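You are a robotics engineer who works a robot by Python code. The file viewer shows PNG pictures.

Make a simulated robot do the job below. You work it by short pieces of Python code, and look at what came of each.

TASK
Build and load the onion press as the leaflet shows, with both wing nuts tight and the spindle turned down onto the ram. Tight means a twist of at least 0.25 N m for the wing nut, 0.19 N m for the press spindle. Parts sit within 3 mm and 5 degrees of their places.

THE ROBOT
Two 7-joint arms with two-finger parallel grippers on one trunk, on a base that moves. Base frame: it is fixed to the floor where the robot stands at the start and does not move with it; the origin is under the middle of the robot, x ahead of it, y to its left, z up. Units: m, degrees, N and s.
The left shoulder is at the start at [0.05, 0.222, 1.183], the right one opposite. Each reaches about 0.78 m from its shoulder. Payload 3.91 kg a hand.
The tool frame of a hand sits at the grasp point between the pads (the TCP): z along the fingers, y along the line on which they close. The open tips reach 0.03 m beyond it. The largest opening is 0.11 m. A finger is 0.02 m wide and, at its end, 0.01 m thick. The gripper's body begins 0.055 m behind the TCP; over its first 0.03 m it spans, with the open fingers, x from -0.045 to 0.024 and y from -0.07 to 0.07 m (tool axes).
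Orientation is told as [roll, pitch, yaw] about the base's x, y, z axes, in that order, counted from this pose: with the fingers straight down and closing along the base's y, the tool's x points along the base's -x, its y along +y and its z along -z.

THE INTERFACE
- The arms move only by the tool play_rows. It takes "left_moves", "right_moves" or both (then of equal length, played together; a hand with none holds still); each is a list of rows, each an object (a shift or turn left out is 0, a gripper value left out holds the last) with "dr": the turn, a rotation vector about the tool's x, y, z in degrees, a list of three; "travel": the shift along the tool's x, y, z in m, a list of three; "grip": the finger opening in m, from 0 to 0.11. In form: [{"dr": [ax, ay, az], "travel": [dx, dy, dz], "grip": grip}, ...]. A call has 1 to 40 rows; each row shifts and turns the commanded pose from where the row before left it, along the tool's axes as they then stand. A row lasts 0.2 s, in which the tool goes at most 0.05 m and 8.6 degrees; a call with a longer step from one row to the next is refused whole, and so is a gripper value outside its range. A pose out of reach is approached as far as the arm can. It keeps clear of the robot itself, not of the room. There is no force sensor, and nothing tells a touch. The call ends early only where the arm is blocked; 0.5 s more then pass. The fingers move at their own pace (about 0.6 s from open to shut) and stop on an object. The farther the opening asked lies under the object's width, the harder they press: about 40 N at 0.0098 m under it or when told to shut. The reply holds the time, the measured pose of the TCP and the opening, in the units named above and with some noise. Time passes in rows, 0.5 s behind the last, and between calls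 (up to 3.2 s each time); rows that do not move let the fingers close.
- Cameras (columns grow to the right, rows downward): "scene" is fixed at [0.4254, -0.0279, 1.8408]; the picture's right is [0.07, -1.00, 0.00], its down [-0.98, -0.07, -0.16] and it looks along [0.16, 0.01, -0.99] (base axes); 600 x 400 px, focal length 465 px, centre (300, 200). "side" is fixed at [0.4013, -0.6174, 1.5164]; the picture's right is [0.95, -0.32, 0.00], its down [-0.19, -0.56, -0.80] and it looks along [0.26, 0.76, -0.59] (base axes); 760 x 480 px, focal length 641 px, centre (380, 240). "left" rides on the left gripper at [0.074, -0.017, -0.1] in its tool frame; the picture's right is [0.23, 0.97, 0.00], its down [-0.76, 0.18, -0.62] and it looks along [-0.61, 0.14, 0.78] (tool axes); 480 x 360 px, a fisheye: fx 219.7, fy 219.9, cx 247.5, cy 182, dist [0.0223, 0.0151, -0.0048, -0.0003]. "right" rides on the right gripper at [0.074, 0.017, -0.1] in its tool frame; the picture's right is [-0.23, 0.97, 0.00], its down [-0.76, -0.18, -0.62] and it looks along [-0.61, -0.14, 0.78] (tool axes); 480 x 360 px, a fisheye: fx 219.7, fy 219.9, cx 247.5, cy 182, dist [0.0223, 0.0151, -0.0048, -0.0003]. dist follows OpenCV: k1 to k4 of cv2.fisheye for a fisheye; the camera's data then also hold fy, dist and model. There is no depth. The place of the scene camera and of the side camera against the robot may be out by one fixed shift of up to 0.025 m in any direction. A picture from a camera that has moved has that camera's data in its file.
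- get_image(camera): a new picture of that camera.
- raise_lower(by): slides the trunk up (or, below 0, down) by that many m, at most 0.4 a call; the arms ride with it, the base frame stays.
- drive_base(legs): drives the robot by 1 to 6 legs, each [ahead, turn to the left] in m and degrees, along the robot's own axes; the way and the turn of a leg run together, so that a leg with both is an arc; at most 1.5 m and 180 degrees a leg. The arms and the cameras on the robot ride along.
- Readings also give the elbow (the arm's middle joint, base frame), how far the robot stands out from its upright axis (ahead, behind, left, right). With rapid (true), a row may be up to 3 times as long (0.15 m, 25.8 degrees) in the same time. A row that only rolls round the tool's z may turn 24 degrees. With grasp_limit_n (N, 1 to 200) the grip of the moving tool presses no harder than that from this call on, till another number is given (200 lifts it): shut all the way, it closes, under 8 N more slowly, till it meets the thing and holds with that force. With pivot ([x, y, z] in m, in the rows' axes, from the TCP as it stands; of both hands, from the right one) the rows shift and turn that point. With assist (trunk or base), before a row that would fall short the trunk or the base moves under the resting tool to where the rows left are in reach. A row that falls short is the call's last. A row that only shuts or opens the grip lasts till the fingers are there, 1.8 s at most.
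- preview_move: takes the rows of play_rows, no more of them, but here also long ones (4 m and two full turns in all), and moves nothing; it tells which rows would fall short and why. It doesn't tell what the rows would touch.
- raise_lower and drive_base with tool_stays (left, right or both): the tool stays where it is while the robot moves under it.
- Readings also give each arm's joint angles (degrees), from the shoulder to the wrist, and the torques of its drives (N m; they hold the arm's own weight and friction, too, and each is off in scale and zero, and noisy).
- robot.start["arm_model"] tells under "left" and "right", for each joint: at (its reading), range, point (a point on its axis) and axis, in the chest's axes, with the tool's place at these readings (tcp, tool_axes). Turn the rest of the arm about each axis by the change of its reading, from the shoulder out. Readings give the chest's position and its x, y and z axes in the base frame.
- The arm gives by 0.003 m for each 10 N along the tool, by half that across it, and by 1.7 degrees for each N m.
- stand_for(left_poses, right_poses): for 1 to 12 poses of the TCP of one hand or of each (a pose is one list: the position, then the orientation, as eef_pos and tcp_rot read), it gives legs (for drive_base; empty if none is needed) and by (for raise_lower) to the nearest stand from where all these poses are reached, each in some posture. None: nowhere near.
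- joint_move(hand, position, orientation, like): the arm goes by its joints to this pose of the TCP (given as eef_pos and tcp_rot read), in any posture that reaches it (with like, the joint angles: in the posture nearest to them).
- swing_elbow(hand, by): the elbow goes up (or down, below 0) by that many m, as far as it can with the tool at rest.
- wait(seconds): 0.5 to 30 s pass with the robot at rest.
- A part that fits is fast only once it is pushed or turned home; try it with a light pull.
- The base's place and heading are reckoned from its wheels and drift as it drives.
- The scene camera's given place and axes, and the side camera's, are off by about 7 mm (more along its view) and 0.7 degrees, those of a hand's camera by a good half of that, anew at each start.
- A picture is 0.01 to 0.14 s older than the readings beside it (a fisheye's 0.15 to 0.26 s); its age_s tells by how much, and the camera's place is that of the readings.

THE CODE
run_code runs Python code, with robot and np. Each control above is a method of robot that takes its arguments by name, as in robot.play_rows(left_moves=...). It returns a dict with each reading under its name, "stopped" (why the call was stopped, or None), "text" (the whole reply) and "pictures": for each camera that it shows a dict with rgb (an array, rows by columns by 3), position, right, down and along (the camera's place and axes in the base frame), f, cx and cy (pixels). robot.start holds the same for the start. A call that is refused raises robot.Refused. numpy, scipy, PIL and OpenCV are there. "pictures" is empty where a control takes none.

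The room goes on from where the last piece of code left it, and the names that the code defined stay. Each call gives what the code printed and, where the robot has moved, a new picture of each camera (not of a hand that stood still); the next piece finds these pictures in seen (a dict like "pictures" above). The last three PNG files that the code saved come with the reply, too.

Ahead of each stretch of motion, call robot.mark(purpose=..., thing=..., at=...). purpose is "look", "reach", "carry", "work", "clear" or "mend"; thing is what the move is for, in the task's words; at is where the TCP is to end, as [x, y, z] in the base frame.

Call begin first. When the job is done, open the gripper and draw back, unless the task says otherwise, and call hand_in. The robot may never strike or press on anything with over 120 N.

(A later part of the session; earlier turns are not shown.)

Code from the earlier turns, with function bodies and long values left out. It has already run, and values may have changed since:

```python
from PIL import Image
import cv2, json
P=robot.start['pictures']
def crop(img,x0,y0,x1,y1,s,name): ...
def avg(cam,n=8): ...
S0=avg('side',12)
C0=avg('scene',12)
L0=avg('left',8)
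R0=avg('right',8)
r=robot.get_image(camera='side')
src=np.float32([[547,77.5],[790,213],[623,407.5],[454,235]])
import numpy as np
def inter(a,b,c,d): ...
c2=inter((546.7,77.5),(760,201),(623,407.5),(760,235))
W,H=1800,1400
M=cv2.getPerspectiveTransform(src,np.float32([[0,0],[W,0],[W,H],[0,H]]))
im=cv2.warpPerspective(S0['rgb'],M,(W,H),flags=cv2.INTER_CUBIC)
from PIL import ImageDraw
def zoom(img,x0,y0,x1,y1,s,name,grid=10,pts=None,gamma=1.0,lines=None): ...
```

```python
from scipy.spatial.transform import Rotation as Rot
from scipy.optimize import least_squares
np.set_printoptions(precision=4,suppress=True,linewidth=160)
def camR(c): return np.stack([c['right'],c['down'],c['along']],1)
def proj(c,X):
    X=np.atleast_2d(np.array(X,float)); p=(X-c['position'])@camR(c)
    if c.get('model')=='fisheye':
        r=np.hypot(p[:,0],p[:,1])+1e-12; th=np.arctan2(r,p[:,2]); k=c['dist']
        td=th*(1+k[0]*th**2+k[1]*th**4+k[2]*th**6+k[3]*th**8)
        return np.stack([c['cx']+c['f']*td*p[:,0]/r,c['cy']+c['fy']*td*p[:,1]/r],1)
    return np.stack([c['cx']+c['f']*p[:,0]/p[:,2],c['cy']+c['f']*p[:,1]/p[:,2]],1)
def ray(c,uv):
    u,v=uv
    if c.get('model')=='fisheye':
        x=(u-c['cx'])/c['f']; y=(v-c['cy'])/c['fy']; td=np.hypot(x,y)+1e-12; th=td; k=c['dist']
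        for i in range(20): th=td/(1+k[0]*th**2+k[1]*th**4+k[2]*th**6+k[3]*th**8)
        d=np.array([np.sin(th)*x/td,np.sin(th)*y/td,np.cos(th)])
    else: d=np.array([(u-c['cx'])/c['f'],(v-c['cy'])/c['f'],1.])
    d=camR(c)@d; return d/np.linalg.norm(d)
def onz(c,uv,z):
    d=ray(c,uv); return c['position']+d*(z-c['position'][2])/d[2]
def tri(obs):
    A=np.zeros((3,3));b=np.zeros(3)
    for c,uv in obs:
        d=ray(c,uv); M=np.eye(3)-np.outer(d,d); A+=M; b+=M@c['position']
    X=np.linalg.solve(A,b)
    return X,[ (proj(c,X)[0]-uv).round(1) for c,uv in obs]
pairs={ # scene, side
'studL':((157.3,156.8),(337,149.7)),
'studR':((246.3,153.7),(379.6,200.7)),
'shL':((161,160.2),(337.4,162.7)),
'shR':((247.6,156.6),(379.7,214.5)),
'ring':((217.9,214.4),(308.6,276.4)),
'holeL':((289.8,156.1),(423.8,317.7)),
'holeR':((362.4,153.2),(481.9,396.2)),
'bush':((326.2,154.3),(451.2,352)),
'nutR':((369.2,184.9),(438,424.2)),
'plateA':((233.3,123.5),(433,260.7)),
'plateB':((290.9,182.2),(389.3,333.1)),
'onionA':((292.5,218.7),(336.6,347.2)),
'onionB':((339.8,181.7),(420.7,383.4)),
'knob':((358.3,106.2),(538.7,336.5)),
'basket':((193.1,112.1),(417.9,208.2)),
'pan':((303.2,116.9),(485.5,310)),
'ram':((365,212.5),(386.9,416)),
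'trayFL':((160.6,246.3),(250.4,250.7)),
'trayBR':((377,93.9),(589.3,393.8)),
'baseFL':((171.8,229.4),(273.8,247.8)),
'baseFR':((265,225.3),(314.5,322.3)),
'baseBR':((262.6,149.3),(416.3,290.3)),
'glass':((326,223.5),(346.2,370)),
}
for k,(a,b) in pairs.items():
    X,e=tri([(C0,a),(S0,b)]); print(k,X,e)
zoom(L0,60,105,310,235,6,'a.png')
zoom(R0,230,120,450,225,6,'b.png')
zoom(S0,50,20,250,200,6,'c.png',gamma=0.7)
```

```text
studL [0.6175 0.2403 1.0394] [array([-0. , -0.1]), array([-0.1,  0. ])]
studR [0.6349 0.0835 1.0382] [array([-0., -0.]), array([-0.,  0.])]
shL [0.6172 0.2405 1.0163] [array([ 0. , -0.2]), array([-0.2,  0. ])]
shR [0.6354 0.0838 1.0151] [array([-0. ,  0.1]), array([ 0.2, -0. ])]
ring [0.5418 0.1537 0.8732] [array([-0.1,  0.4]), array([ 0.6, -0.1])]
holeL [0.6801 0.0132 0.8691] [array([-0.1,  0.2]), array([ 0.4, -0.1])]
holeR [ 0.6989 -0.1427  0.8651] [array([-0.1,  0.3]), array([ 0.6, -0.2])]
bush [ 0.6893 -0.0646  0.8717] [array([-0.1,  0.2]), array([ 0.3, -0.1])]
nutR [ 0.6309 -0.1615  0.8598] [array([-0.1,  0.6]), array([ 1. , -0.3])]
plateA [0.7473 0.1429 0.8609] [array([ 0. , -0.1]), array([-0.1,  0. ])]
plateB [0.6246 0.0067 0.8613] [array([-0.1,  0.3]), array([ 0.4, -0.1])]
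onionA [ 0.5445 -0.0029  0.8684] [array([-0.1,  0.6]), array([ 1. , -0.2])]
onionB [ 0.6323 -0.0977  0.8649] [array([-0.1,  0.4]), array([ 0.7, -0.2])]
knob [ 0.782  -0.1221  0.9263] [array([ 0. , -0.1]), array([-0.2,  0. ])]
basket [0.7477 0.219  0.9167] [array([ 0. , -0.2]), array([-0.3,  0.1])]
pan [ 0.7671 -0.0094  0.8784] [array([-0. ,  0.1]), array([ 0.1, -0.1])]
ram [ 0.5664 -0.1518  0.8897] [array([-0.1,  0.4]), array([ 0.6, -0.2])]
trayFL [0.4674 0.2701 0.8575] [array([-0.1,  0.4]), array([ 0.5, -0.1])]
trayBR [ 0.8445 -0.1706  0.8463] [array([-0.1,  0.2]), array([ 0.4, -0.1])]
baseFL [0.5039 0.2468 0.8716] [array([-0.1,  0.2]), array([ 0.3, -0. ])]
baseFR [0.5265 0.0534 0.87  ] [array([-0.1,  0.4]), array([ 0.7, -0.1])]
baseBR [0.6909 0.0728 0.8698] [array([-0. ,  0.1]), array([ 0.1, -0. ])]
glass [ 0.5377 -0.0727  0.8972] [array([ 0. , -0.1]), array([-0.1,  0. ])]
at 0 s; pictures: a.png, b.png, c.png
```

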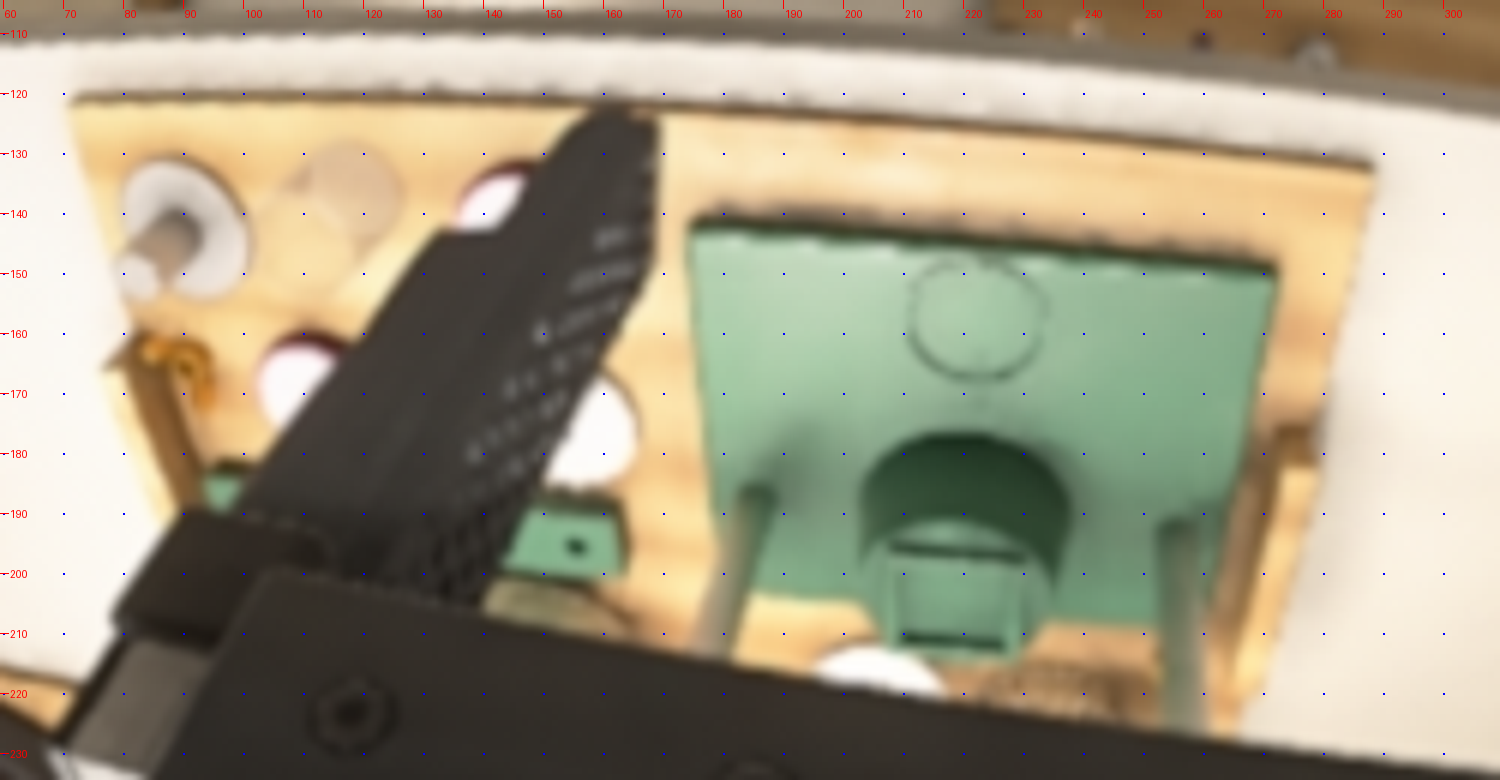

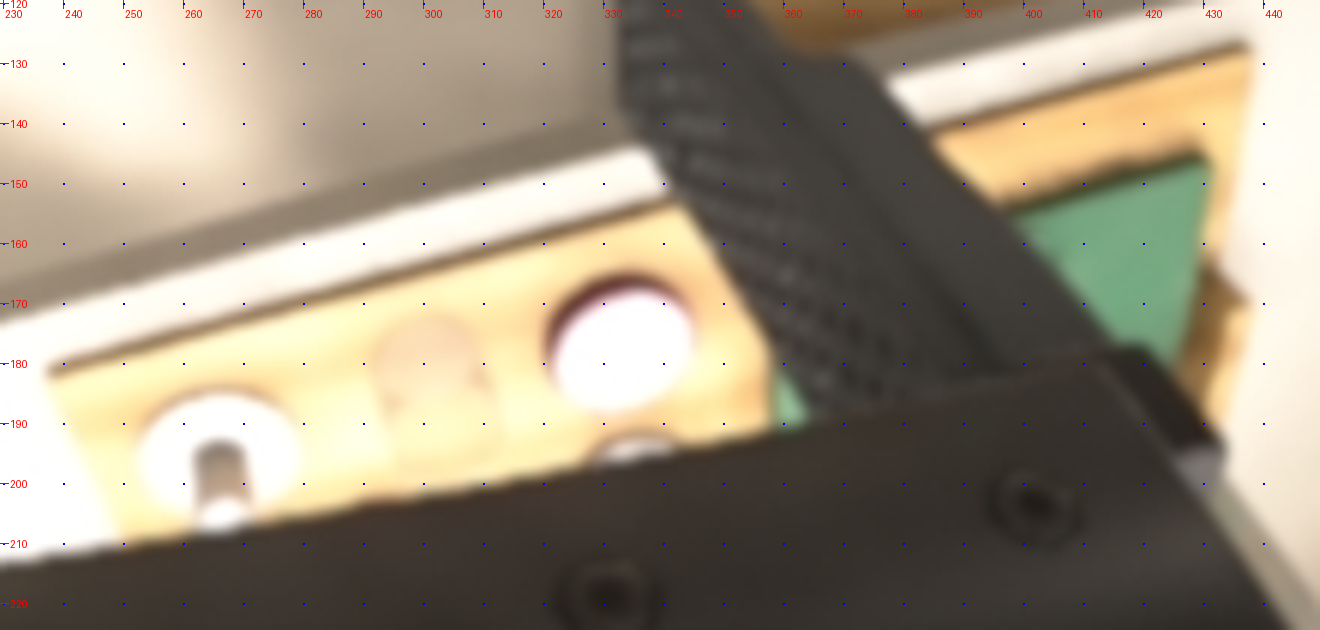

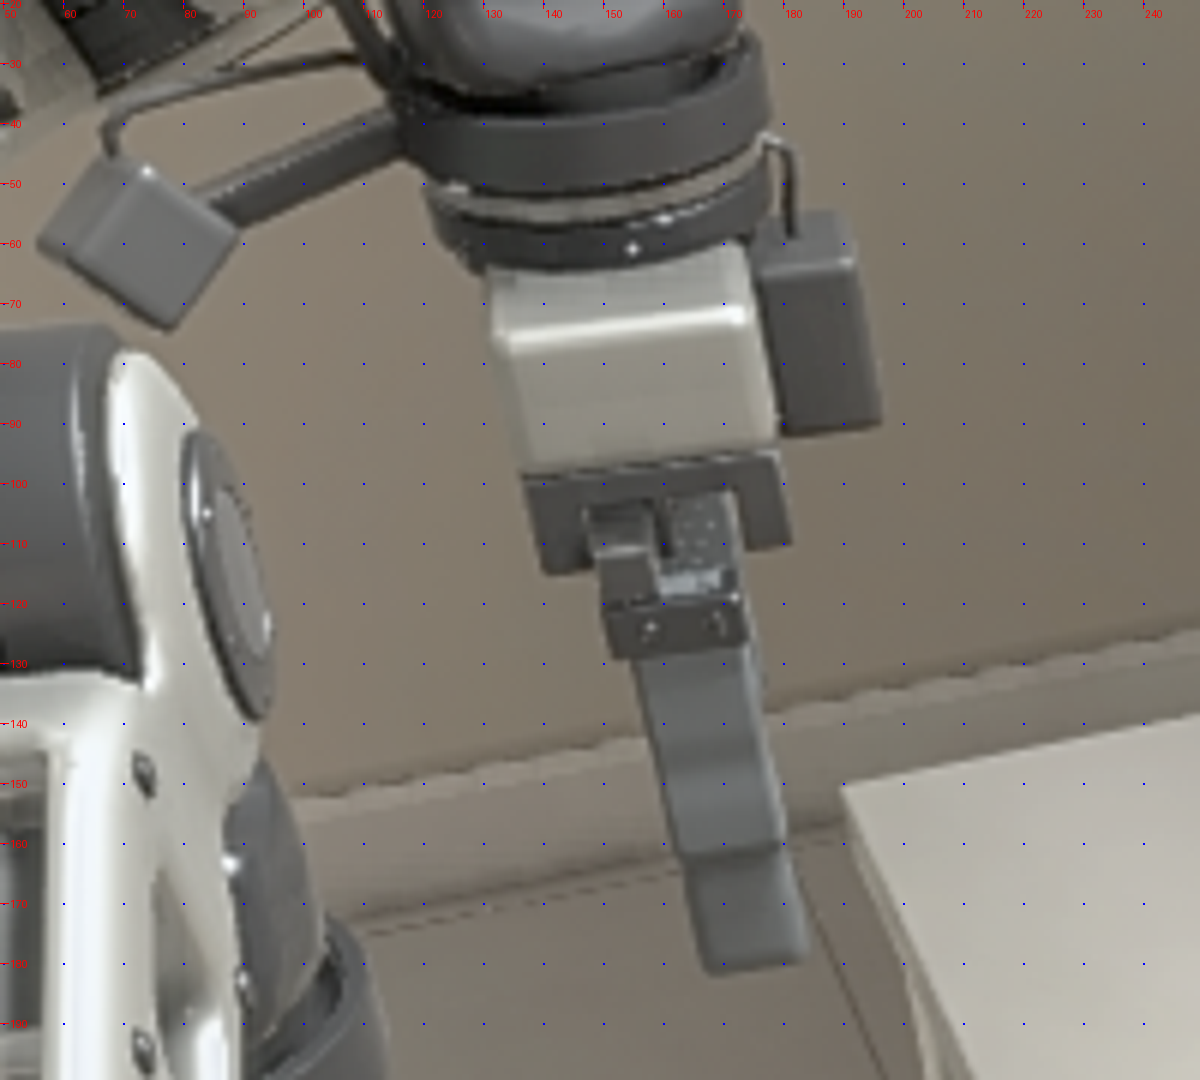

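```python
AM=robot.start['arm_model']
R0m=np.diag([-1.,1,-1])
def rpy2R(r): return Rot.from_euler('xyz',r,degrees=True).as_matrix()@R0m
def R2rpy(R): return Rot.from_matrix(R@R0m.T).as_euler('xyz',degrees=True)
def fk(h,q,pts=False):
    m=AM[h]; R=np.eye(3); t=np.zeros(3); PP=[]
    for i in range(7):
        a=np.array(m['axis'][i]); a=a/np.linalg.norm(a); p=np.array(m['point'][i])
        PP.append(R@p+t)
        Ri=Rot.from_rotvec(a*np.radians(q[i]-m['at'][i])).as_matrix()
        t=t+R@(p-Ri@p); R=R@Ri
    P=R@np.array(m['tcp'])+t; RR=R@np.array(m['tool_axes']).T
    return (P,RR,PP) if pts else (P,RR)
def ik(h,P,R,q0,chest,w=1e-4):
    rg=np.array(AM[h]['range'])
    def f(q):
        p,r=fk(h,q); return np.r_[p+chest-P,0.2*Rot.from_matrix(r@R.T).as_rotvec(),w*np.radians(q-q0)]
    s=least_squares(f,np.clip(q0,rg[:,0]+1.1,rg[:,1]-1.1),bounds=(rg[:,0]+1,rg[:,1]-1))
    return s.x,np.linalg.norm(s.fun[:6])
for z in (0.05,0.15,0.25): print(z,onz(C0,(232,366),z),onz(C0,(318,372),z))
for uv in [(10,263),(300,253),(590,239)]: print('edge',onz(C0,uv,0.845))
print('leaflet',[tri([(C0,a),(S0,b)]) for a,b in [((202.5,92.5),(454,235)),((389.5,83.5),(623,407.5))]])
Lp=[[0.748,0.219,0.93,0,0,45],[0.747,0.143,0.885,0,0,0],[0.626,0.162,0.96,0,0,45],[0.617,0.24,1.07,0,0,0],[0.626,0.162,1.14,0,0,0],[0.71,0.265,0.885,0,0,0]]
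Rp=[[0.782,-0.122,0.94,0,0,0],[0.767,-0.01,0.89,0,0,-45],[0.626,0.162,0.96,0,0,45],[0.626,0.162,1.14,0,0,0],[0.538,-0.073,0.9,0,0,0],[0.542,0.154,0.92,0,0,0],[0.635,0.083,1.07,0,0,0]]
print(robot.stand_for(left_poses=Lp,right_poses=Rp)['text'])
for h in('left','right'):
    P,RR,PP=fk(h,AM[h]['at'],True); print(h,np.linalg.norm(PP[3]-PP[1]),np.linalg.norm(PP[5]-PP[3]))
```

```text
0.05 [0.0856 0.1983 0.05  ] [ 0.088  -0.1192  0.05  ]
0.15 [0.1045 0.1856 0.15  ] [ 0.1068 -0.1141  0.15  ]
0.25 [0.1235 0.173  0.25  ] [ 0.1257 -0.109   0.25  ]
edge [0.4098 0.5884 0.845 ]
edge [ 0.4765 -0.0241  0.845 ]
edge [ 0.5523 -0.6411  0.845 ]
leaflet [(array([0.8218, 0.2232, 0.8409]), [array([ 0. , -0.1]), array([-0.2,  0.1])]), (array([ 0.8764, -0.1994,  0.8389]), [array([ 0.2, -0.5]), array([-0.9,  0.2])])]
legs: None
by: None
left 0.29829886020566687 0.28863177233284626
right 0.2982696431083794 0.28861609449232034
at 0 s; pictures: scene, side
```

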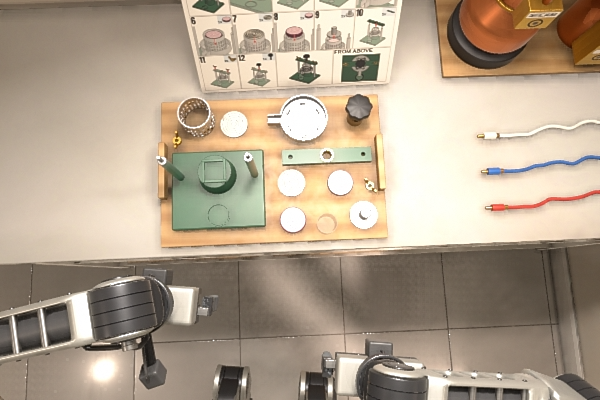

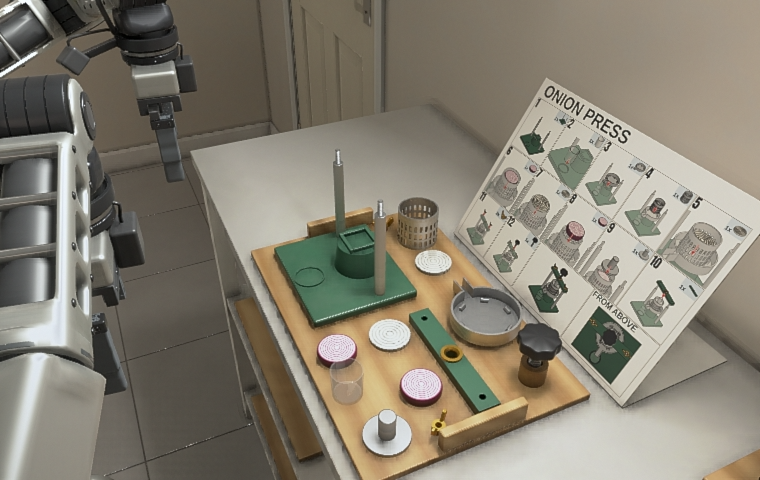

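```python
VIEWS={'C0':('scene',C0),'S0':('side',S0),'L0':('left',L0),'R0':('right',R0)}
OBS=[]
for k,(a,b) in pairs.items(): OBS+= [('C0',k,a),('S0',k,b)]
OBS+=[('C0','trayFR',(387,237)),('C0','trayBL',(160.7,102))]
for k,uv in dict(trayFL=(288.3,133),trayFR=(71,121.7),baseFL=(272.3,150.3),baseFR=(174.3,143),ring=(222.2,157.3),holeL=(155.4,195.5),ram=(82.3,150.5),nutR=(90,165.3)).items(): OBS.append(('L0',k,uv))
for k,uv in dict(trayFR=(237.3,182.3),trayFL=(438,127.5),baseFL=(431,146.5),onionA=(333.3,177.5),ram=(266.7,205.3)).items(): OBS.append(('R0',k,uv))
def adj(c,d):
    q=dict(c); R=camR(c); R2=R@Rot.from_rotvec(d[3:]).as_matrix()
    q['position']=c['position']+R@d[:3]; q['right'],q['down'],q['along']=R2.T; return q
names=sorted(set(o[1] for o in OBS)); X0={}
for n in names:
    ob=[(VIEWS[v][1],uv) for v,k,uv in OBS if k==n]
    X0[n]=tri(ob)[0] if len(ob)>1 else onz(*ob[0],0.855)
LEV=[['trayFL','trayFR','trayBR','trayBL'],['baseFL','baseFR','baseBR'],['holeL','holeR'],['plateA','plateB'],['onionA','onionB'],['studL','studR'],['shL','shR']]
VERT=[('studL','shL'),('studR','shR')]
cams=['scene','side','left','right']
def unpack(x):
    D={c:x[3+6*i:9+6*i] for i,c in enumerate(cams)}; sh=x[:3]
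    V={}
    for v,(c,p) in VIEWS.items():
        q=adj(p,D[c])
        if c in('scene','side'): q['position']=q['position']+sh
        V[v]=q
    return sh,D,V,{n:x[27+3*i:30+3*i] for i,n in enumerate(names)}
def res(x):
    sh,D,V,X=unpack(x); r=[sh/0.013]
    for c in cams:
        s=1 if c in('scene','side') else 0.55
        r.append(D[c]/(s*np.array([.004,.004,.006,.007,.007,.007])))
    for v,k,uv in OBS: r.append((proj(V[v],X[k])[0]-uv)/0.4)
    for g in LEV:
        z=np.array([X[k][2] for k in g]); r.append((z-z.mean())/0.0004)
    for a,b in VERT: r.append((X[a]-X[b])[:2]/0.0003)
    return np.concatenate(r)
s=least_squares(res,np.r_[np.zeros(27),np.concatenate([X0[n] for n in names])],x_scale=0.01)
sh,D,V,X=unpack(s.x); print(s.cost,sh,D)
cov=np.linalg.inv(s.jac.T@s.jac); sd=np.sqrt(np.diag(cov))
for i,n in enumerate(names): print(n,X[n],sd[27+3*i:30+3*i])
print('tip',proj(V['S0'],[0.378,0.1439-0.063,1.1506-0.03]))
```

```text
24.71608393359006 [-0.0036 -0.0114  0.0084] {'scene': array([ 0.0017,  0.0001, -0.0012, -0.0025,  0.0089,  0.0021]), 'side': array([-0.0004, -0.0005,  0.0005, -0.0048,  0.002 , -0.0056]), 'left': array([ 0.0013, -0.002 , -0.0025,  0.0023,  0.003 ,  0.0076]), 'right': array([ 0.0001,  0.0022,  0.0034, -0.0045, -0.0009, -0.0042])}
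baseBR [0.6848 0.0506 0.8821] [0.0044 0.0022 0.0042]
baseFL [0.4996 0.2237 0.882 ] [0.0031 0.0029 0.0042]
baseFR [0.5221 0.0323 0.8819] [0.0032 0.002  0.0042]
basket [0.7411 0.1956 0.9283] [0.005  0.003  0.0042]
bush [ 0.6823 -0.0867  0.8873] [0.0044 0.0023 0.0043]
glass [ 0.5329 -0.0943  0.9112] [0.0033 0.0023 0.004 ]
holeL [ 0.6734 -0.0095  0.8832] [0.0043 0.0021 0.0042]
holeR [ 0.6911 -0.1647  0.883 ] [0.0045 0.0025 0.0042]
knob [ 0.7737 -0.1435  0.9425] [0.0051 0.0026 0.0039]
nutR [ 0.6236 -0.1836  0.8777] [0.004  0.0025 0.0043]
onionA [ 0.5392 -0.0242  0.8806] [0.0034 0.002  0.0042]
onionB [ 0.6259 -0.1195  0.8806] [0.004  0.0023 0.0042]
pan [ 0.7593 -0.032   0.8937] [0.005  0.0023 0.0043]
plateA [0.7402 0.119  0.8748] [0.0049 0.0026 0.0044]
plateB [ 0.6188 -0.0155  0.8749] [0.0039 0.0021 0.0044]
ram [ 0.5607 -0.1734  0.906 ] [0.0035 0.0024 0.004 ]
ring [0.5367 0.1316 0.8835] [0.0034 0.0024 0.0043]
shL [0.6121 0.2189 1.0255] [0.0039 0.0028 0.0032]
shR [0.6295 0.0628 1.0256] [0.0039 0.0022 0.0032]
studL [0.6121 0.2189 1.0482] [0.0039 0.0028 0.0031]
studR [0.6295 0.0628 1.0483] [0.0039 0.0022 0.0031]
trayBL [0.7804 0.2856 0.866 ] [0.0055 0.0038 0.0045]
trayBR [ 0.8341 -0.1925  0.866 ] [0.0057 0.0028 0.0044]
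trayFL [0.4631 0.2479 0.8661] [0.0029 0.0032 0.0044]
trayFR [ 0.5174 -0.2274  0.866 ] [0.0033 0.0028 0.0044]
tip [[178.0457 177.832 ]]
at 0 s; pictures: none, as the robot has not moved
```

```python
import time
PC=np.array([0.621,0.141])
Rposes=dict(glass=[0.533,-0.094,0.915,6],glassP=[0.537,0.132,0.93,6],pan=[0.759,-0.032,0.90,-45],panUp=[0.759,-0.032,1.0,-45],panP=[*PC,0.97,50],
 load=[*PC,1.03,50],bar=[0.682,-0.087,0.9,-84],barP=[*PC,1.10,-84],nutR=[0.6295,0.063,1.07,0],spin=[0.774,-0.143,0.95,0],spinUp=[0.774,-0.143,1.04,0],spinP=[*PC,1.16,0])
Lposes=dict(basket=[0.741,0.196,0.93,0],basketUp=[0.741,0.196,1.05,0],plate=[0.74,0.119,0.9,0],load=[*PC,1.03,-40],nut=[0.70,0.245,0.9,0],nutP=[0.612,0.219,1.10,0],spinP=[*PC,1.16,0])
def evalstand(bx,by,hd,dz,verbose=False):
    Rz=Rot.from_euler('z',hd,degrees=True).as_matrix(); out=[]
    for h,PS in(('right',Rposes),('left',Lposes)):
        for n,p in PS.items():
            P=Rz.T@(np.array(p[:3])-[bx,by,1.1834+dz]); R=rpy2R([0,0,p[3]-hd])
            q,e=ik(h,P,R,np.array(AM[h]['at']),np.zeros(3))
            _,_,PP=fk(h,q,True); d=np.linalg.norm(P+[0,0,0.19]-PP[1])
            out.append((h,n,e,d,q))
            if verbose: print(h,n,round(e,4),round(d,3),q.round(0),(Rz@PP[3]+[bx,by,1.1834+dz]).round(2))
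    return out
t=time.time()
evalstand(0.24,0.014,6.5,0.03,True); print(time.time()-t)
print(robot.stand_for(right_poses=[[0.774,-0.143,0.95,0,0,0],[0.759,-0.032,0.90,0,0,-45],[*PC,1.16,0,0,0]])['text'])
print(robot.stand_for(left_poses=[[0.741,0.196,0.93,0,0,0],[0.612,0.219,1.10,0,0,0]])['text'])
```

```text
right glass 0.0 0.266 [  65.   47.  -90.  134. -115.   88.  -92.] [ 0.53 -0.38  1.12]
right glassP 0.0 0.411 [  74.    0.  -93.   99. -107.   89.  -80.] [ 0.6  -0.15  1.13]
right pan 0.0 0.491 [  73.   23.  -86.   74. -105.   83.  -76.] [ 0.59 -0.27  1.13]
right panUp 0.0 0.476 [ 82.  24. -82.  79. -98.  93. -74.] [ 0.6  -0.27  1.18]
right panP 0.0 0.462 [  82.   -0.  -90.   84.  -98.   89. -139.] [ 0.6  -0.15  1.17]
right load 0.0 0.459 [  87.   -0.  -86.   85.  -93.   94. -139.] [ 0.61 -0.15  1.2 ]
right bar 0.0 0.404 [  64.   39.  -80.  101. -111.   87.  -28.] [ 0.55 -0.35  1.11]
right barP 0.0 0.465 [ 95.  -1. -82.  83. -86.  99.  -5.] [ 0.61 -0.14  1.24]
right nutR 0.0 0.413 [ 89.  14. -80.  98. -90. 100. -89.] [ 0.61 -0.22  1.21]
right spin 0.0 0.469 [  77.   39.  -84.   82.  -99.   86. -131.] [ 0.57 -0.35  1.16]
right spinUp 0.0 0.463 [  85.   40.  -80.   84.  -94.   97. -130.] [ 0.57 -0.35  1.2 ]
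right spinP 0.0 0.479 [101.  -2. -77.  78. -82. 105. -90.] [ 0.6  -0.14  1.27]
left basket 0.0 0.488 [  82.   25.  -96.   76.  -95.   80. -136.] [0.53 0.38 1.17]
left basketUp 0.0 0.479 [  93.   27.  -90.   78.  -88.   92. -135.] [0.52 0.39 1.23]
left plate 0.0 0.506 [  79.   13.  -98.   69.  -96.   77. -130.] [0.55 0.32 1.16]
left load 0.0 0.37 [  91.   32.  -89.  110.  -89.   91. -148.] [0.51 0.41 1.22]
left nut 0.0 0.453 [  79.   37.  -97.   87.  -98.   76. -135.] [0.49 0.43 1.16]
left nutP 0.0 0.356 [  97.   45.  -84.  113.  -81.   99. -118.] [0.46 0.46 1.24]
left spinP 0.0 0.394 [ 104.   29.  -80.  103.  -74.  103. -110.] [0.51 0.4  1.28]
3.2092068195343018
legs: [[0.0, 26.6], [0.1677, 0.0], [0.0, 3.4]]
by: 0.0
legs: [[0.15, 0.0], [0.0, -30.0]]
by: 0.0
at 0 s; pictures: scene, side
```

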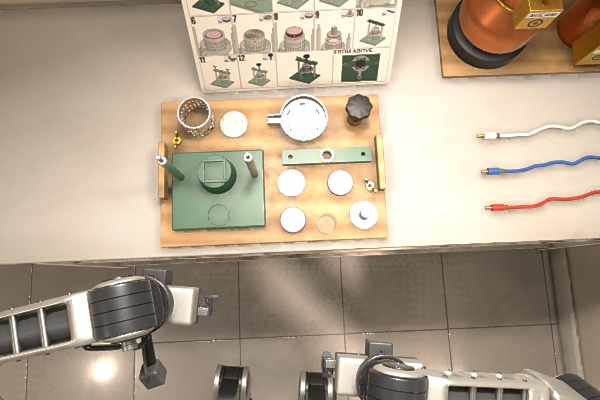

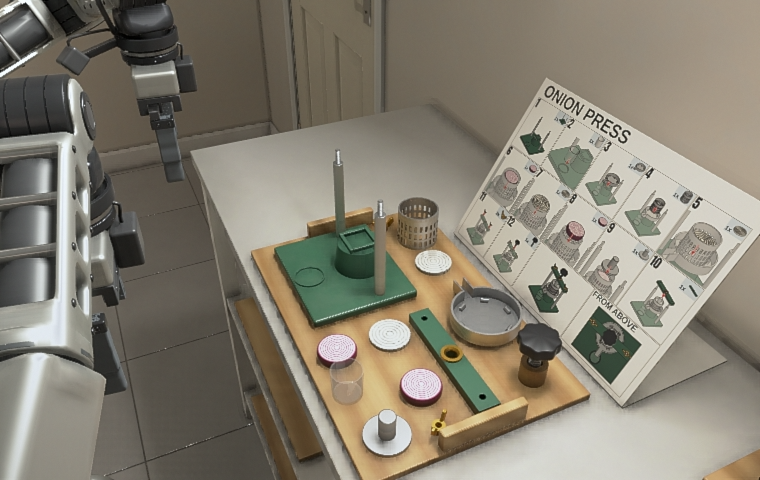

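```python
robot.mark(purpose='reach',thing='glass of the onion press',at=[0.519,-0.11,1.13])
r=robot.drive_base(legs=[[0.20,6.5]]); print(r['text']); LAST=r
```

```text
time_s: 5.9
left_eef_pos: [0.5443, 0.1928, 1.1509]
left_tcp_rot: [0.0, -0.2, 6.0]
left_opening: 0.1098
left_joint angles: [106.2, 40.4, -78.4, 109.2, -70.4, 106.2, -107.0]
left_joint torques: [7.13, -0.95, 5.97, -3.33, 0.04, -0.01, 0.1]
left_elbow: [0.4193, 0.4376, 1.2545]
right_eef_pos: [0.5032, -0.1128, 1.132]
right_tcp_rot: [0.0, 0.0, 6.0]
right_opening: 0.1099
right_joint angles: [95.0, 45.1, -63.7, 127.1, -68.0, 111.1, -93.1]
right_joint torques: [10.17, -0.59, 4.92, -1.78, 0.17, -0.03, -0.02]
right_elbow: [0.4967, -0.3833, 1.2089]
trunk travel left (down, up): [-0.425, 0.057]
robot x, y, heading: [0.1811, 0.0113, 6.3]
stands out: [0.422, 0.293, 0.464, 0.489]
chest position: [0.1842, 0.0114, 1.1838]
chest axes: [[0.9945, 0.1051, 0.0], [-0.1051, 0.9945, 0.0], [0.0, 0.0, 1.0]]
stopped in leg 1: the robot was blocked (the scanner: something stands in the base's way); the commanded pose is now the measured one
at 6 s; pictures: scene, right, left, side
```

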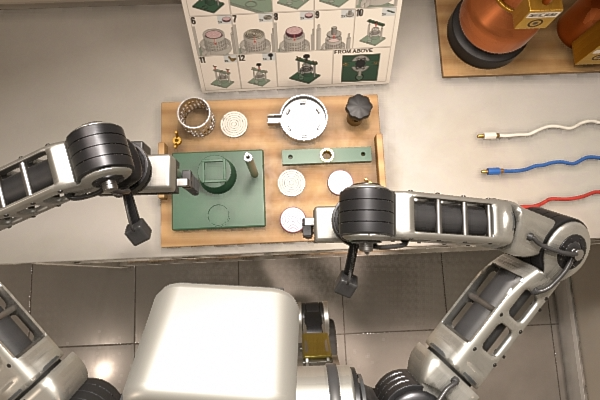

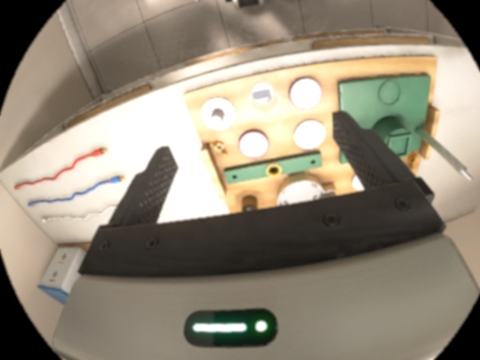

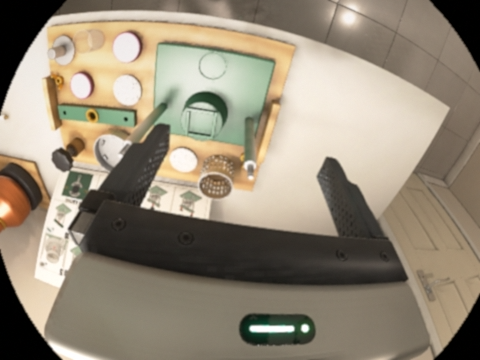

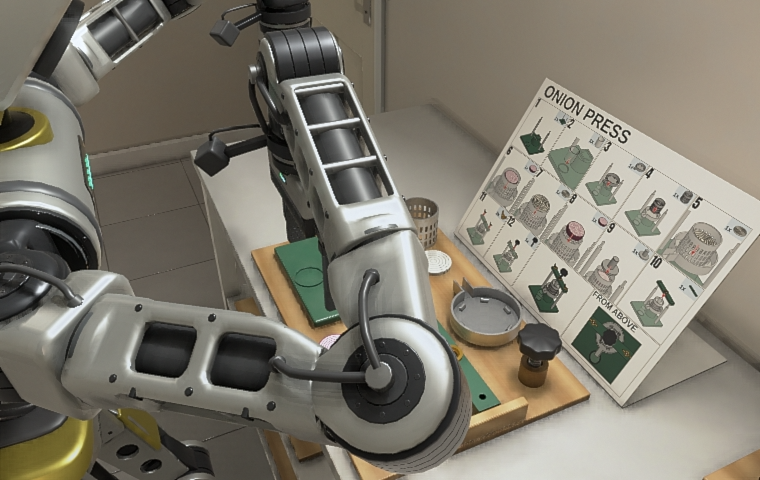

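```python
def snap(cam,n=10):
    ims=[];ps=[];Rs=[]
    for i in range(n):
        p=robot.get_image(camera=cam)['pictures'][cam]
        ims.append(p['rgb'].astype(np.float32)); ps.append(p['position']); Rs.append(camR(p))
    q=dict(p); q['fl']=np.mean(ims,0); q['rgb']=np.clip(q['fl']+0.5,0,255).astype(np.uint8)
    q['position']=np.mean(ps,0); Rm=Rot.from_matrix(Rs).mean(); q['right'],q['down'],q['along']=Rm.as_matrix().T
    q['psd']=np.std(ps,0); q['rsd']=np.degrees((Rot.from_matrix(Rs)*Rm.inv()).as_rotvec().std(0)); q['ps']=np.array(ps)
    return q
L1=snap('left',12); R1=snap('right',12); C1=snap('scene',6); S1=snap('side',6)
print(L1['ps'],L1['rsd'],R1['position'],R1['psd'],R1['rsd'],C1['position'],S1['position'])
zoom(L1,35,10,305,210,6,'a.png')
zoom(R1,175,45,480,220,5,'b.png')
```

```text
[[0.4747 0.1672 1.2503]
 [0.4747 0.1672 1.2503]
 [0.4747 0.1672 1.2503]
 [0.4747 0.1672 1.2503]
 [0.4747 0.1672 1.2503]
 [0.4747 0.1672 1.2503]
 [0.4747 0.1672 1.2503]
 [0.4747 0.1672 1.2503]
 [0.4747 0.1672 1.2503]
 [0.4747 0.1672 1.2503]
 [0.4747 0.1672 1.2503]
 [0.4747 0.1672 1.2503]] [0. 0. 0.] [ 0.4294 -0.1023  1.2323] [0. 0. 0.] [0. 0. 0.] [ 0.4254 -0.0279  1.8408] [ 0.4013 -0.6174  1.5164]
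at 6 s; pictures: a.png, b.png
```

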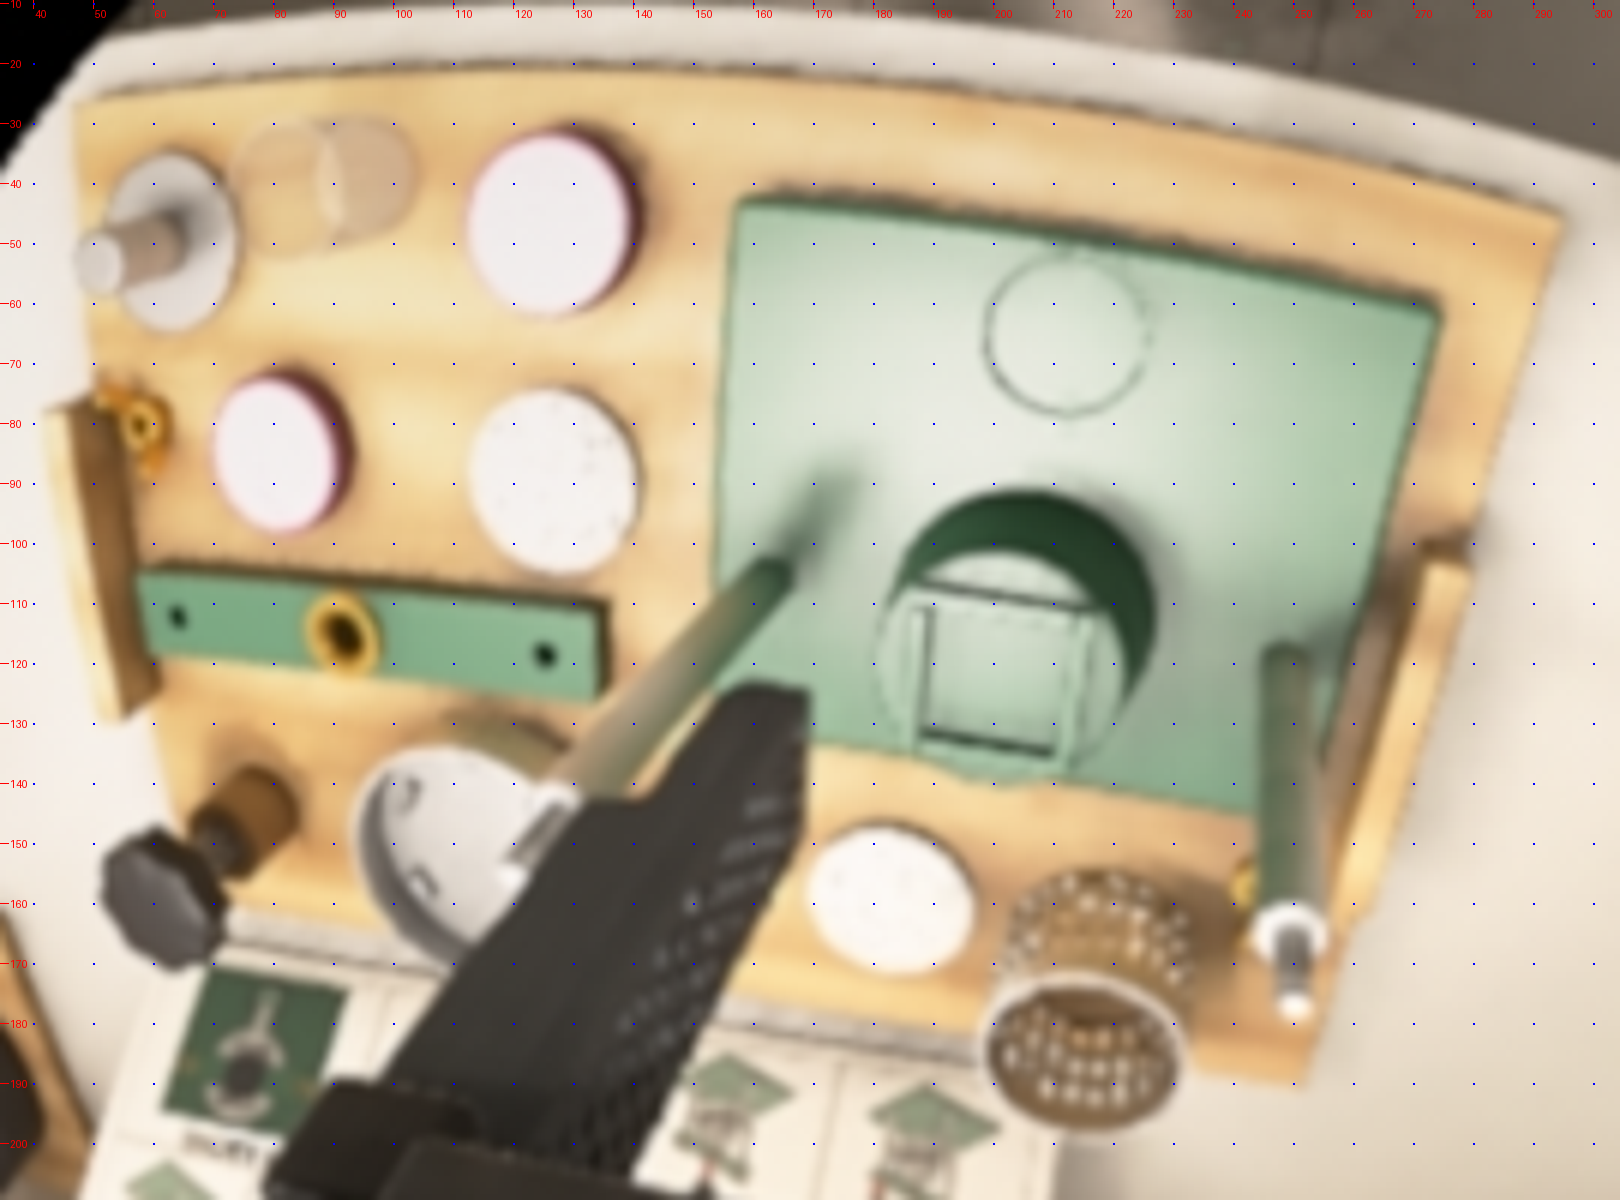

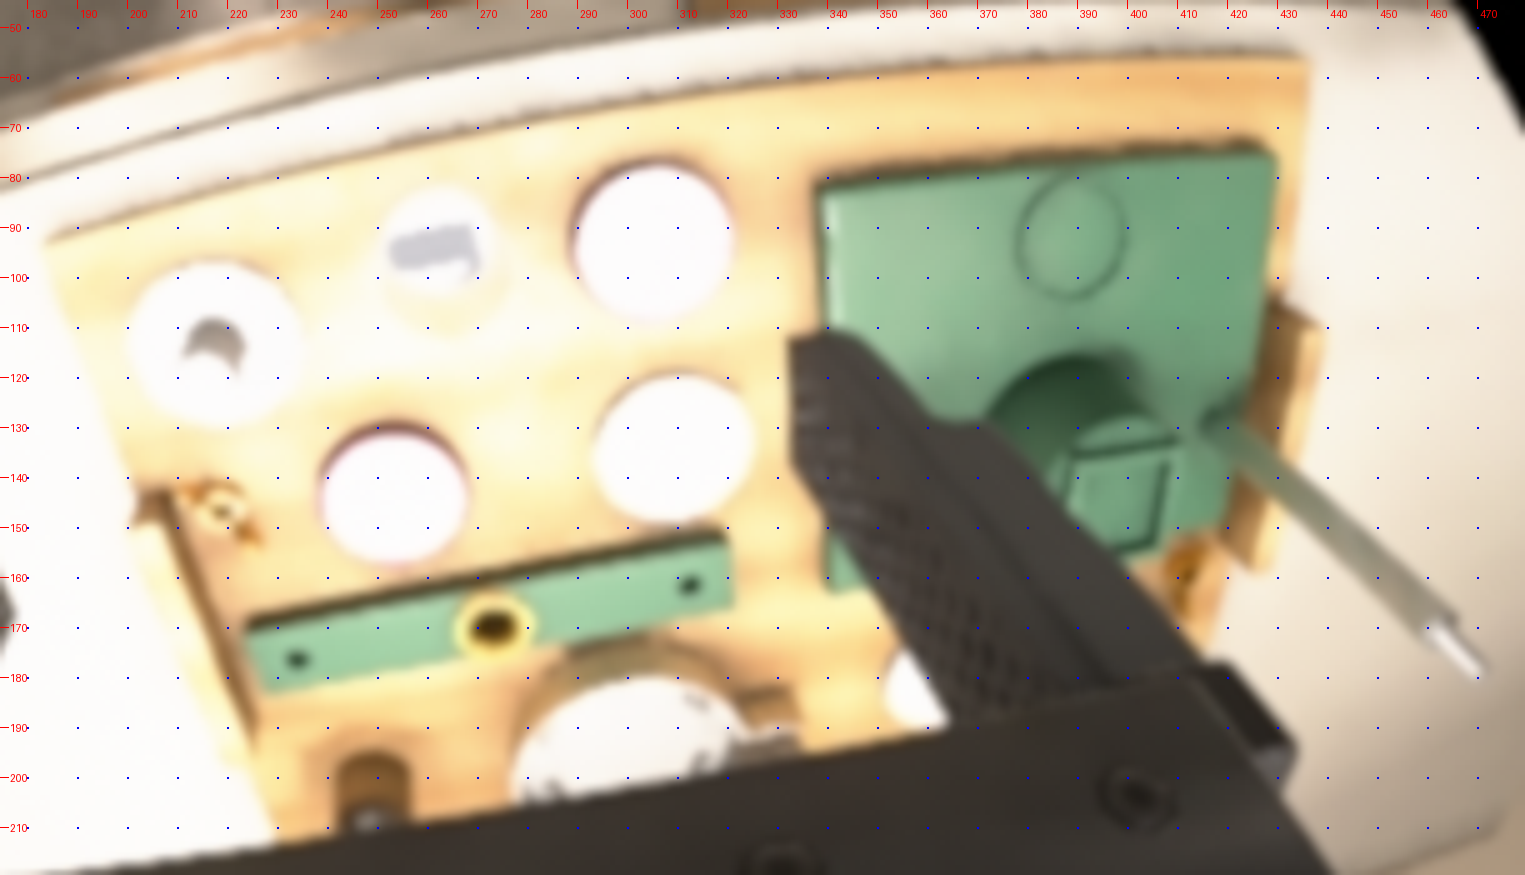

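```python
from scipy.ndimage import map_coordinates, gaussian_filter
PAR={};PRI={}
def addp(n,v,sd=None):
    PAR[n]=np.atleast_1d(np.array(v,float)).copy()
    PRI[n]=(PAR[n].copy(),np.broadcast_to(np.array(0.05 if sd is None else sd,float),PAR[n].shape).copy())
addp('shift',[0,0,0],0.013)
for c in cams: addp('cam_'+c,np.zeros(6),(1 if c in('scene','side') else 0.6)*np.array([.004,.004,.006,.007,.007,.007]))
addp('odo',[0,0,0],[0.005,0.003,0.007])
VW={}
def addview(n,cam,p,pre=False):
    VW[n]=(cam,p,pre)
    if cam in('left','right'): addp('v_'+n,np.zeros(6),[.0005]*3+[.002]*3)
MOUNT={'left':np.array([0.074,-0.017,-0.1]),'right':np.array([0.074,0.017,-0.1])}
def getcam(n,P=None,noise=True):
    P=P or PAR
    cam,p,pre=VW[n]; q={k:p[k] for k in p if k not in('rgb','fl','ps')}
    if cam in('left','right') and noise:
        # reading noise: shift and turn about the TCP
        d=P['v_'+n]; Rn=Rot.from_rotvec(d[3:]).as_matrix(); R=camR(q)
        tcp=q['position']+R@TCPC[cam]
        q['position']=tcp+d[:3]+Rn@(q['position']-tcp); q['right'],q['down'],q['along']=(Rn@R).T
    q=adj(q,P['cam_'+cam])
    if cam in('scene','side'): q['position']=q['position']+P['shift']
    elif pre:
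        o=P['odo']; Rz=Rot.from_rotvec([0,0,o[2]]).as_matrix()
        q['position']=Rz@q['position']+[o[0],o[1],0]; q['right'],q['down'],q['along']=(Rz@camR(q)).T
    return q
# nominal mounts from the start data
RTC={};TCPC={}
for h,p in(('left',L0),('right',R0)):
    Rt=rpy2R(robot.start[h+'_tcp_rot']); print(h,Rt.T@camR(p),Rt.T@(p['position']-robot.start[h+'_eef_pos']))
    m=MOUNT[h]; s_=np.sign(m[1])
    Rn=Rt.T@camR(p); RTC[h]=Rn; TCPC[h]=-Rn.T@m
for h,p in(('left',L1),('right',R1)):
    Rt=rpy2R(LAST[h+'_tcp_rot']); print(h,Rt.T@camR(p),Rt.T@(p['position']-LAST[h+'_eef_pos']))
```

```text
left [[ 0.2282 -0.7622 -0.6058]
 [ 0.9736  0.1805  0.1397]
 [ 0.0028 -0.6218  0.7832]] [ 0.0725 -0.0175 -0.0993]
right [[-0.2264 -0.7627 -0.6058]
 [ 0.974  -0.1776 -0.1405]
 [-0.0005 -0.6219  0.7832]] [ 0.0719  0.0177 -0.102 ]
left [[ 0.2298 -0.763  -0.6042]
 [ 0.9732  0.1802  0.1427]
 [ 0.     -0.6208  0.7839]] [ 0.0715 -0.0182 -0.0997]
right [[-0.227  -0.7621 -0.6064]
 [ 0.9739 -0.1764 -0.143 ]
 [ 0.002  -0.623   0.7822]] [ 0.0723  0.0182 -0.1003]
at 6 s; pictures: none, as the robot has not moved
```

```python
def orth(R):
    u,_,v=np.linalg.svd(R); return u@v
a=np.radians(13.2)
def nomR(s):
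    al=np.array([-0.6058,-0.1415*s,0.783]); ri=np.array([-0.2275*s,0.9738,0]); al/=np.linalg.norm(al); ri-=al*(al@ri); ri/=np.linalg.norm(ri)
    return np.stack([ri,np.cross(al,ri),al],1)
RTC={'left':nomR(-1),'right':nomR(1)}
MOUNT={'left':np.array([0.0721,-0.0178,-0.1002]),'right':np.array([0.0721,0.0178,-0.1002])}
def toolpose(h,p,r):
    Rc=camR(p)@RTC[h].T; Pc=p['position']-Rc@MOUNT[h]
    Rr=rpy2R(r[h+'_tcp_rot']); Pr=np.array(r[h+'_eef_pos'])
    return (Pc+Pr)/2,orth(Rc+Rr)
VW={}
def addview(n,cam,p,r=None,pre=False):
    p=dict(p)
    if cam in('left','right'):
        p['tP'],p['tR']=toolpose(cam,p,r); addp('v_'+n,np.zeros(6),[.0004]*3+[.0012]*3)
    VW[n]=(cam,p,pre)
def toolof(n,P=None):
    P=P or PAR; cam,p,pre=VW[n]; d=P['v_'+n]
    t=p['tP']+d[:3]; R=Rot.from_rotvec(d[3:]).as_matrix()@p['tR']
    if pre:
        o=P['odo']; Rz=Rot.from_rotvec([0,0,o[2]]).as_matrix(); t=Rz@t+[o[0],o[1],0]; R=Rz@R
    return t,R
KEYS=('f','fy','cx','cy','dist','model','position','right','down','along')
def handcam(h,t,R,P=None):
    P=P or PAR
    q={k:L0[k] for k in KEYS}; q['position']=t+R@MOUNT[h]; q['right'],q['down'],q['along']=(R@RTC[h]).T
    return adj(q,P['cam_'+h])
def getcam(n,P=None):
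    P=P or PAR; cam,p,pre=VW[n]
    if cam in('left','right'): return handcam(cam,*toolof(n,P),P)
    q=adj({k:p[k] for k in KEYS if k in p},P['cam_'+cam]); q['position']=q['position']+P['shift']; return q
addview('C0','scene',C0);addview('S0','side',S0);addview('L0','left',L0,robot.start,True);addview('R0','right',R0,robot.start,True)
addview('L1','left',L1,LAST);addview('R1','right',R1,LAST)
# ---- model
addp('press',[0.621,0.141,np.radians(6.5)]); addp('half',0.0785); addp('zt',0.866); addp('hsh',0.16); addp('hstud',0.182); addp('hbase',0.016)
addp('ringx',-0.085); addp('barp',[0.682,-0.087,np.radians(6.5)]); addp('hbar',0.017); addp('hbush',0.021)
addp('hplate',0.008); addp('honion',0.015)
for n in['plateA','plateB','onionA','onionB','trayFL','trayFR','trayBL','trayBR','baseFL','baseFR','baseBR']: addp(n,X[n][:2])
for n in['knob','basket','pan','ram','glass','nutR']: addp(n,[*X[n][:2],X[n][2]-0.866])
addp('nutL',[0.70,0.245])
def fr(P,key,x,y,h):
    a=P[key]; c,s=np.cos(a[2]),np.sin(a[2]); x,y,h=np.broadcast_arrays(x,y,h)
    return np.stack([a[0]+c*x-s*y,a[1]+s*x+c*y,P['zt'][0]+h],-1)
def pt(P,n):
    g=lambda k:P[k][0]
    if n in('studL','studR'): return fr(P,'press',0,g('half')*(1 if n[-1]=='L' else -1),g('hstud'))
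    if n in('shL','shR'): return fr(P,'press',0,g('half')*(1 if n[-1]=='L' else -1),g('hsh'))
    if n=='ring': return fr(P,'press',g('ringx'),0,g('hbase')+0.001)
    if n in('holeL','holeR'): return fr(P,'barp',0,g('half')*(1 if n[-1]=='L' else -1),g('hbar'))
    if n=='bush': return fr(P,'barp',0,0,g('hbush'))
    if n[:5]=='plate': return np.r_[P[n],g('zt')+g('hplate')]
    if n[:5]=='onion': return np.r_[P[n],g('zt')+g('honion')]
    if n[:4]=='tray': return np.r_[P[n],g('zt')]
    if n[:4]=='base': return np.r_[P[n],g('zt')+g('hbase')]
    if n=='nutL': return np.r_[P[n],g('zt')+P['nutR'][2]]
    return np.r_[P[n][:2],g('zt')+P[n][2]]
PO=[(v,k,uv,0.5) for v,k,uv in OBS]+[('C0','nutL',(176,139.8),0.4)]
for k,uv in dict(trayFL=(295.3,46),trayFR=(46.2,26.8),trayBL=(252,190.7),baseFL=(274.7,61.7),baseFR=(157.3,43.5),ring=(212,65.3),holeL=(125.1,118.4),holeR=(64,112.1),bush=(91,114.9),ram=(50.6,53.3),nutR=(57.5,80.2),onionA=(125.7,47),onionB=(80.2,85.1),plateB=(126.5,89.6),plateA=(182.7,159.2),basket=(214.8,184.9),studL=(250.2,176.7),shL=(249.4,165.4),studR=(119.8,155.3),glass=(81.8,41)).items(): PO.append(('L1',k,uv,0.5))
for k,uv in dict(trayFL=(436.5,56.7),trayFR=(183,93.3),baseFL=(430,75.6),baseFR=(337.7,82.5),ring=(388.5,91.9),holeL=(312.4,161.4),holeR=(233.9,176.3),bush=(273.4,170.3),nutR=(218.8,146.7),onionA=(305.2,93.3),onionB=(253.2,144.3),plateB=(309.2,134.2),studL=(470.5,178.6)).items(): PO.append(('R1',k,uv,0.5))
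EO=[]  # edge observations: (view, curve(P)->Nx3, uv, normals, sigma)
FIX=set()
def solve(free=None,verbose=True,views=None):
    keys=[k for k in PAR if (free is None or k in free) and k not in FIX]
    sl={};i=0
    for k in keys: sl[k]=slice(i,i+len(PAR[k])); i+=len(PAR[k])
    po=[o for o in PO if views is None or o[0] in views]; eo=[o for o in EO if views is None or o[0] in views]
    # blocks with their dependencies
    class Rec(dict):
        def __getitem__(s,k): s.used.add(k); return dict.__getitem__(s,k)
    blocks=[]
    for v in sorted(set(o[0] for o in po)):
        oo=[o for o in po if o[0]==v]; uv=np.array([o[2] for o in oo],float); sg=np.array([o[3] for o in oo])[:,None]
        blocks.append((v,lambda P,c,oo=oo,uv=uv,sg=sg:((proj(c,np.array([pt(P,o[1]) if isinstance(o[1],str) else o[1](P) for o in oo]))-uv)/sg).ravel()))
    for o in eo:
        blocks.append((o[0],lambda P,c,o=o:((proj(c,o[1](P,c))-o[2])*o[3]).sum(1)/o[4]))
    deps=[]
    for v,f in blocks:
        R_=Rec(PAR); R_.used=set(); f(R_,getcam(v,R_)); deps.append(R_.used)
    vdep={}
    for v in set(b[0] for b in blocks):
        R_=Rec(PAR); R_.used=set(); getcam(v,R_); vdep[v]=R_.used
    for it in range(6):
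        cc={v:getcam(v) for v in vdep}
        r0=[f(PAR,cc[v]) for v,f in blocks]; off=np.cumsum([0]+[len(r) for r in r0]); r=np.concatenate(r0)
        J=np.zeros((len(r),i))
        for k in keys:
            bs=[b for b in range(len(blocks)) if k in deps[b]]
            if not bs: continue
            for j in range(len(PAR[k])):
                P=dict(PAR); P[k]=PAR[k].copy(); P[k][j]+=1e-5
                c2={v:(getcam(v,P) if k in vdep[v] else cc[v]) for v in set(blocks[b][0] for b in bs)}
                for b in bs: J[off[b]:off[b+1],sl[k].start+j]=(blocks[b][1](P,c2[blocks[b][0]])-r0[b])/1e-5
        w=1/np.sqrt(np.maximum(1,np.abs(r)/1.5))
        x=np.concatenate([PAR[k] for k in keys]); m=np.concatenate([PRI[k][0] for k in keys]); sd=np.concatenate([PRI[k][1] for k in keys])
        Jw=J*w[:,None]; H=Jw.T@Jw+np.diag(1/sd**2); dx=-np.linalg.solve(H,Jw.T@(r*w)+(x-m)/sd**2)
        for k in keys: PAR[k]=PAR[k]+dx[sl[k]]
        if np.abs(dx).max()<3e-5: break
    cov=np.linalg.inv(H); s_=np.sqrt(np.diag(cov))
    global SD,COV; SD={k:s_[sl[k]] for k in keys}; COV=(cov,sl)
    if verbose: print('rms',np.sqrt((r**2).mean()),'n',len(r),'it',it)
def show(ks):
    for k in ks: print(k,PAR[k],'+-',SD.get(k))
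solve(); show(PAR)
for v,k,uv,s in PO:
    e=proj(getcam(v),pt(PAR,k))[0]-uv
    if np.abs(e).max()>0.8: print(v,k,e)
```

```text
rms 0.5137017713509039 n 190 it 3
shift [ 0.0003 -0.0091  0.0104] +- [0.0042 0.0048 0.0051]
cam_scene [ 0.0014 -0.0002 -0.0017 -0.0048  0.009   0.0026] +- [0.0035 0.0032 0.0044 0.0035 0.0034 0.0029]
cam_side [-0.0003 -0.0004  0.0005 -0.006   0.0003 -0.0038] +- [0.0032 0.0036 0.0043 0.003  0.0031 0.0026]
cam_left [ 0.0016 -0.0034 -0.0024 -0.005   0.0028  0.0077] +- [0.002  0.0019 0.0025 0.0026 0.0027 0.0025]
cam_right [ 0.0003  0.0033  0.0033 -0.0055  0.0001 -0.003 ] +- [0.002  0.0019 0.0025 0.0031 0.0031 0.0025]
odo [0.0006 0.001  0.0018] +- [0.0016 0.0014 0.0023]
v_L0 [-0.0001 -0.      0.0001 -0.0001  0.0001 -0.0004] +- [0.0004 0.0004 0.0004 0.0011 0.0011 0.0011]
v_R0 [ 0.0001  0.0001  0.0001  0.0002 -0.0005  0.0003] +- [0.0004 0.0004 0.0004 0.0011 0.0011 0.0011]
v_L1 [-0.      0.0001 -0.0002  0.0008 -0.0004  0.0001] +- [0.0004 0.0004 0.0004 0.0011 0.0011 0.0011]
v_R1 [ 0.     -0.0001 -0.0001 -0.0005  0.0001 -0.0001] +- [0.0004 0.0004 0.0004 0.0011 0.0011 0.0011]
press [0.6234 0.1435 0.1122] +- [0.0025 0.002  0.004 ]
half [0.0785] +- [0.0006]
zt [0.8671] +- [0.004]
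hsh [0.1591] +- [0.0017]
hstud [0.1821] +- [0.0018]
hbase [0.0156] +- [0.0009]
ringx [-0.0848] +- [0.0009]
barp [ 0.6842 -0.085   0.1126] +- [0.0029 0.0021 0.0051]
hbar [0.0174] +- [0.001]
hbush [0.0217] +- [0.0012]
hplate [0.0082] +- [0.0011]
honion [0.0142] +- [0.001]
plateA [0.7421 0.1212] +- [0.0033 0.0022]
plateB [ 0.6208 -0.013 ] +- [0.0026 0.002 ]
onionA [ 0.5412 -0.0218] +- [0.0023 0.002 ]
onionB [ 0.6279 -0.1172] +- [0.0027 0.0023]
trayFL [0.4653 0.2511] +- [0.0023 0.0027]
trayFR [ 0.5194 -0.2254] +- [0.0024 0.0028]
trayBL [0.7827 0.2884] +- [0.0038 0.0031]
trayBR [ 0.8359 -0.1906] +- [0.004  0.0028]
baseFL [0.5019 0.2269] +- [0.0023 0.0025]
baseFR [0.5244 0.0347] +- [0.0023 0.0019]
baseBR [0.6871 0.053 ] +- [0.003  0.0021]
knob [ 0.776  -0.1414  0.0762] +- [0.0035 0.0026 0.0019]
basket [0.7431 0.1977 0.0614] +- [0.0034 0.0025 0.0016]
pan [ 0.7616 -0.0297  0.0272] +- [0.0035 0.0023 0.0018]
ram [ 0.5629 -0.1712  0.04  ] +- [0.0024 0.0025 0.0012]
glass [ 0.535  -0.0923  0.0456] +- [0.0023 0.0022 0.0013]
nutR [ 0.626  -0.1813  0.0115] +- [0.0027 0.0025 0.0012]
nutL [0.6956 0.2412] +- [0.0032 0.0028]
C0 glass [ 0.2951 -0.8788]
at 6 s; pictures: none, as the robot has not moved
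```

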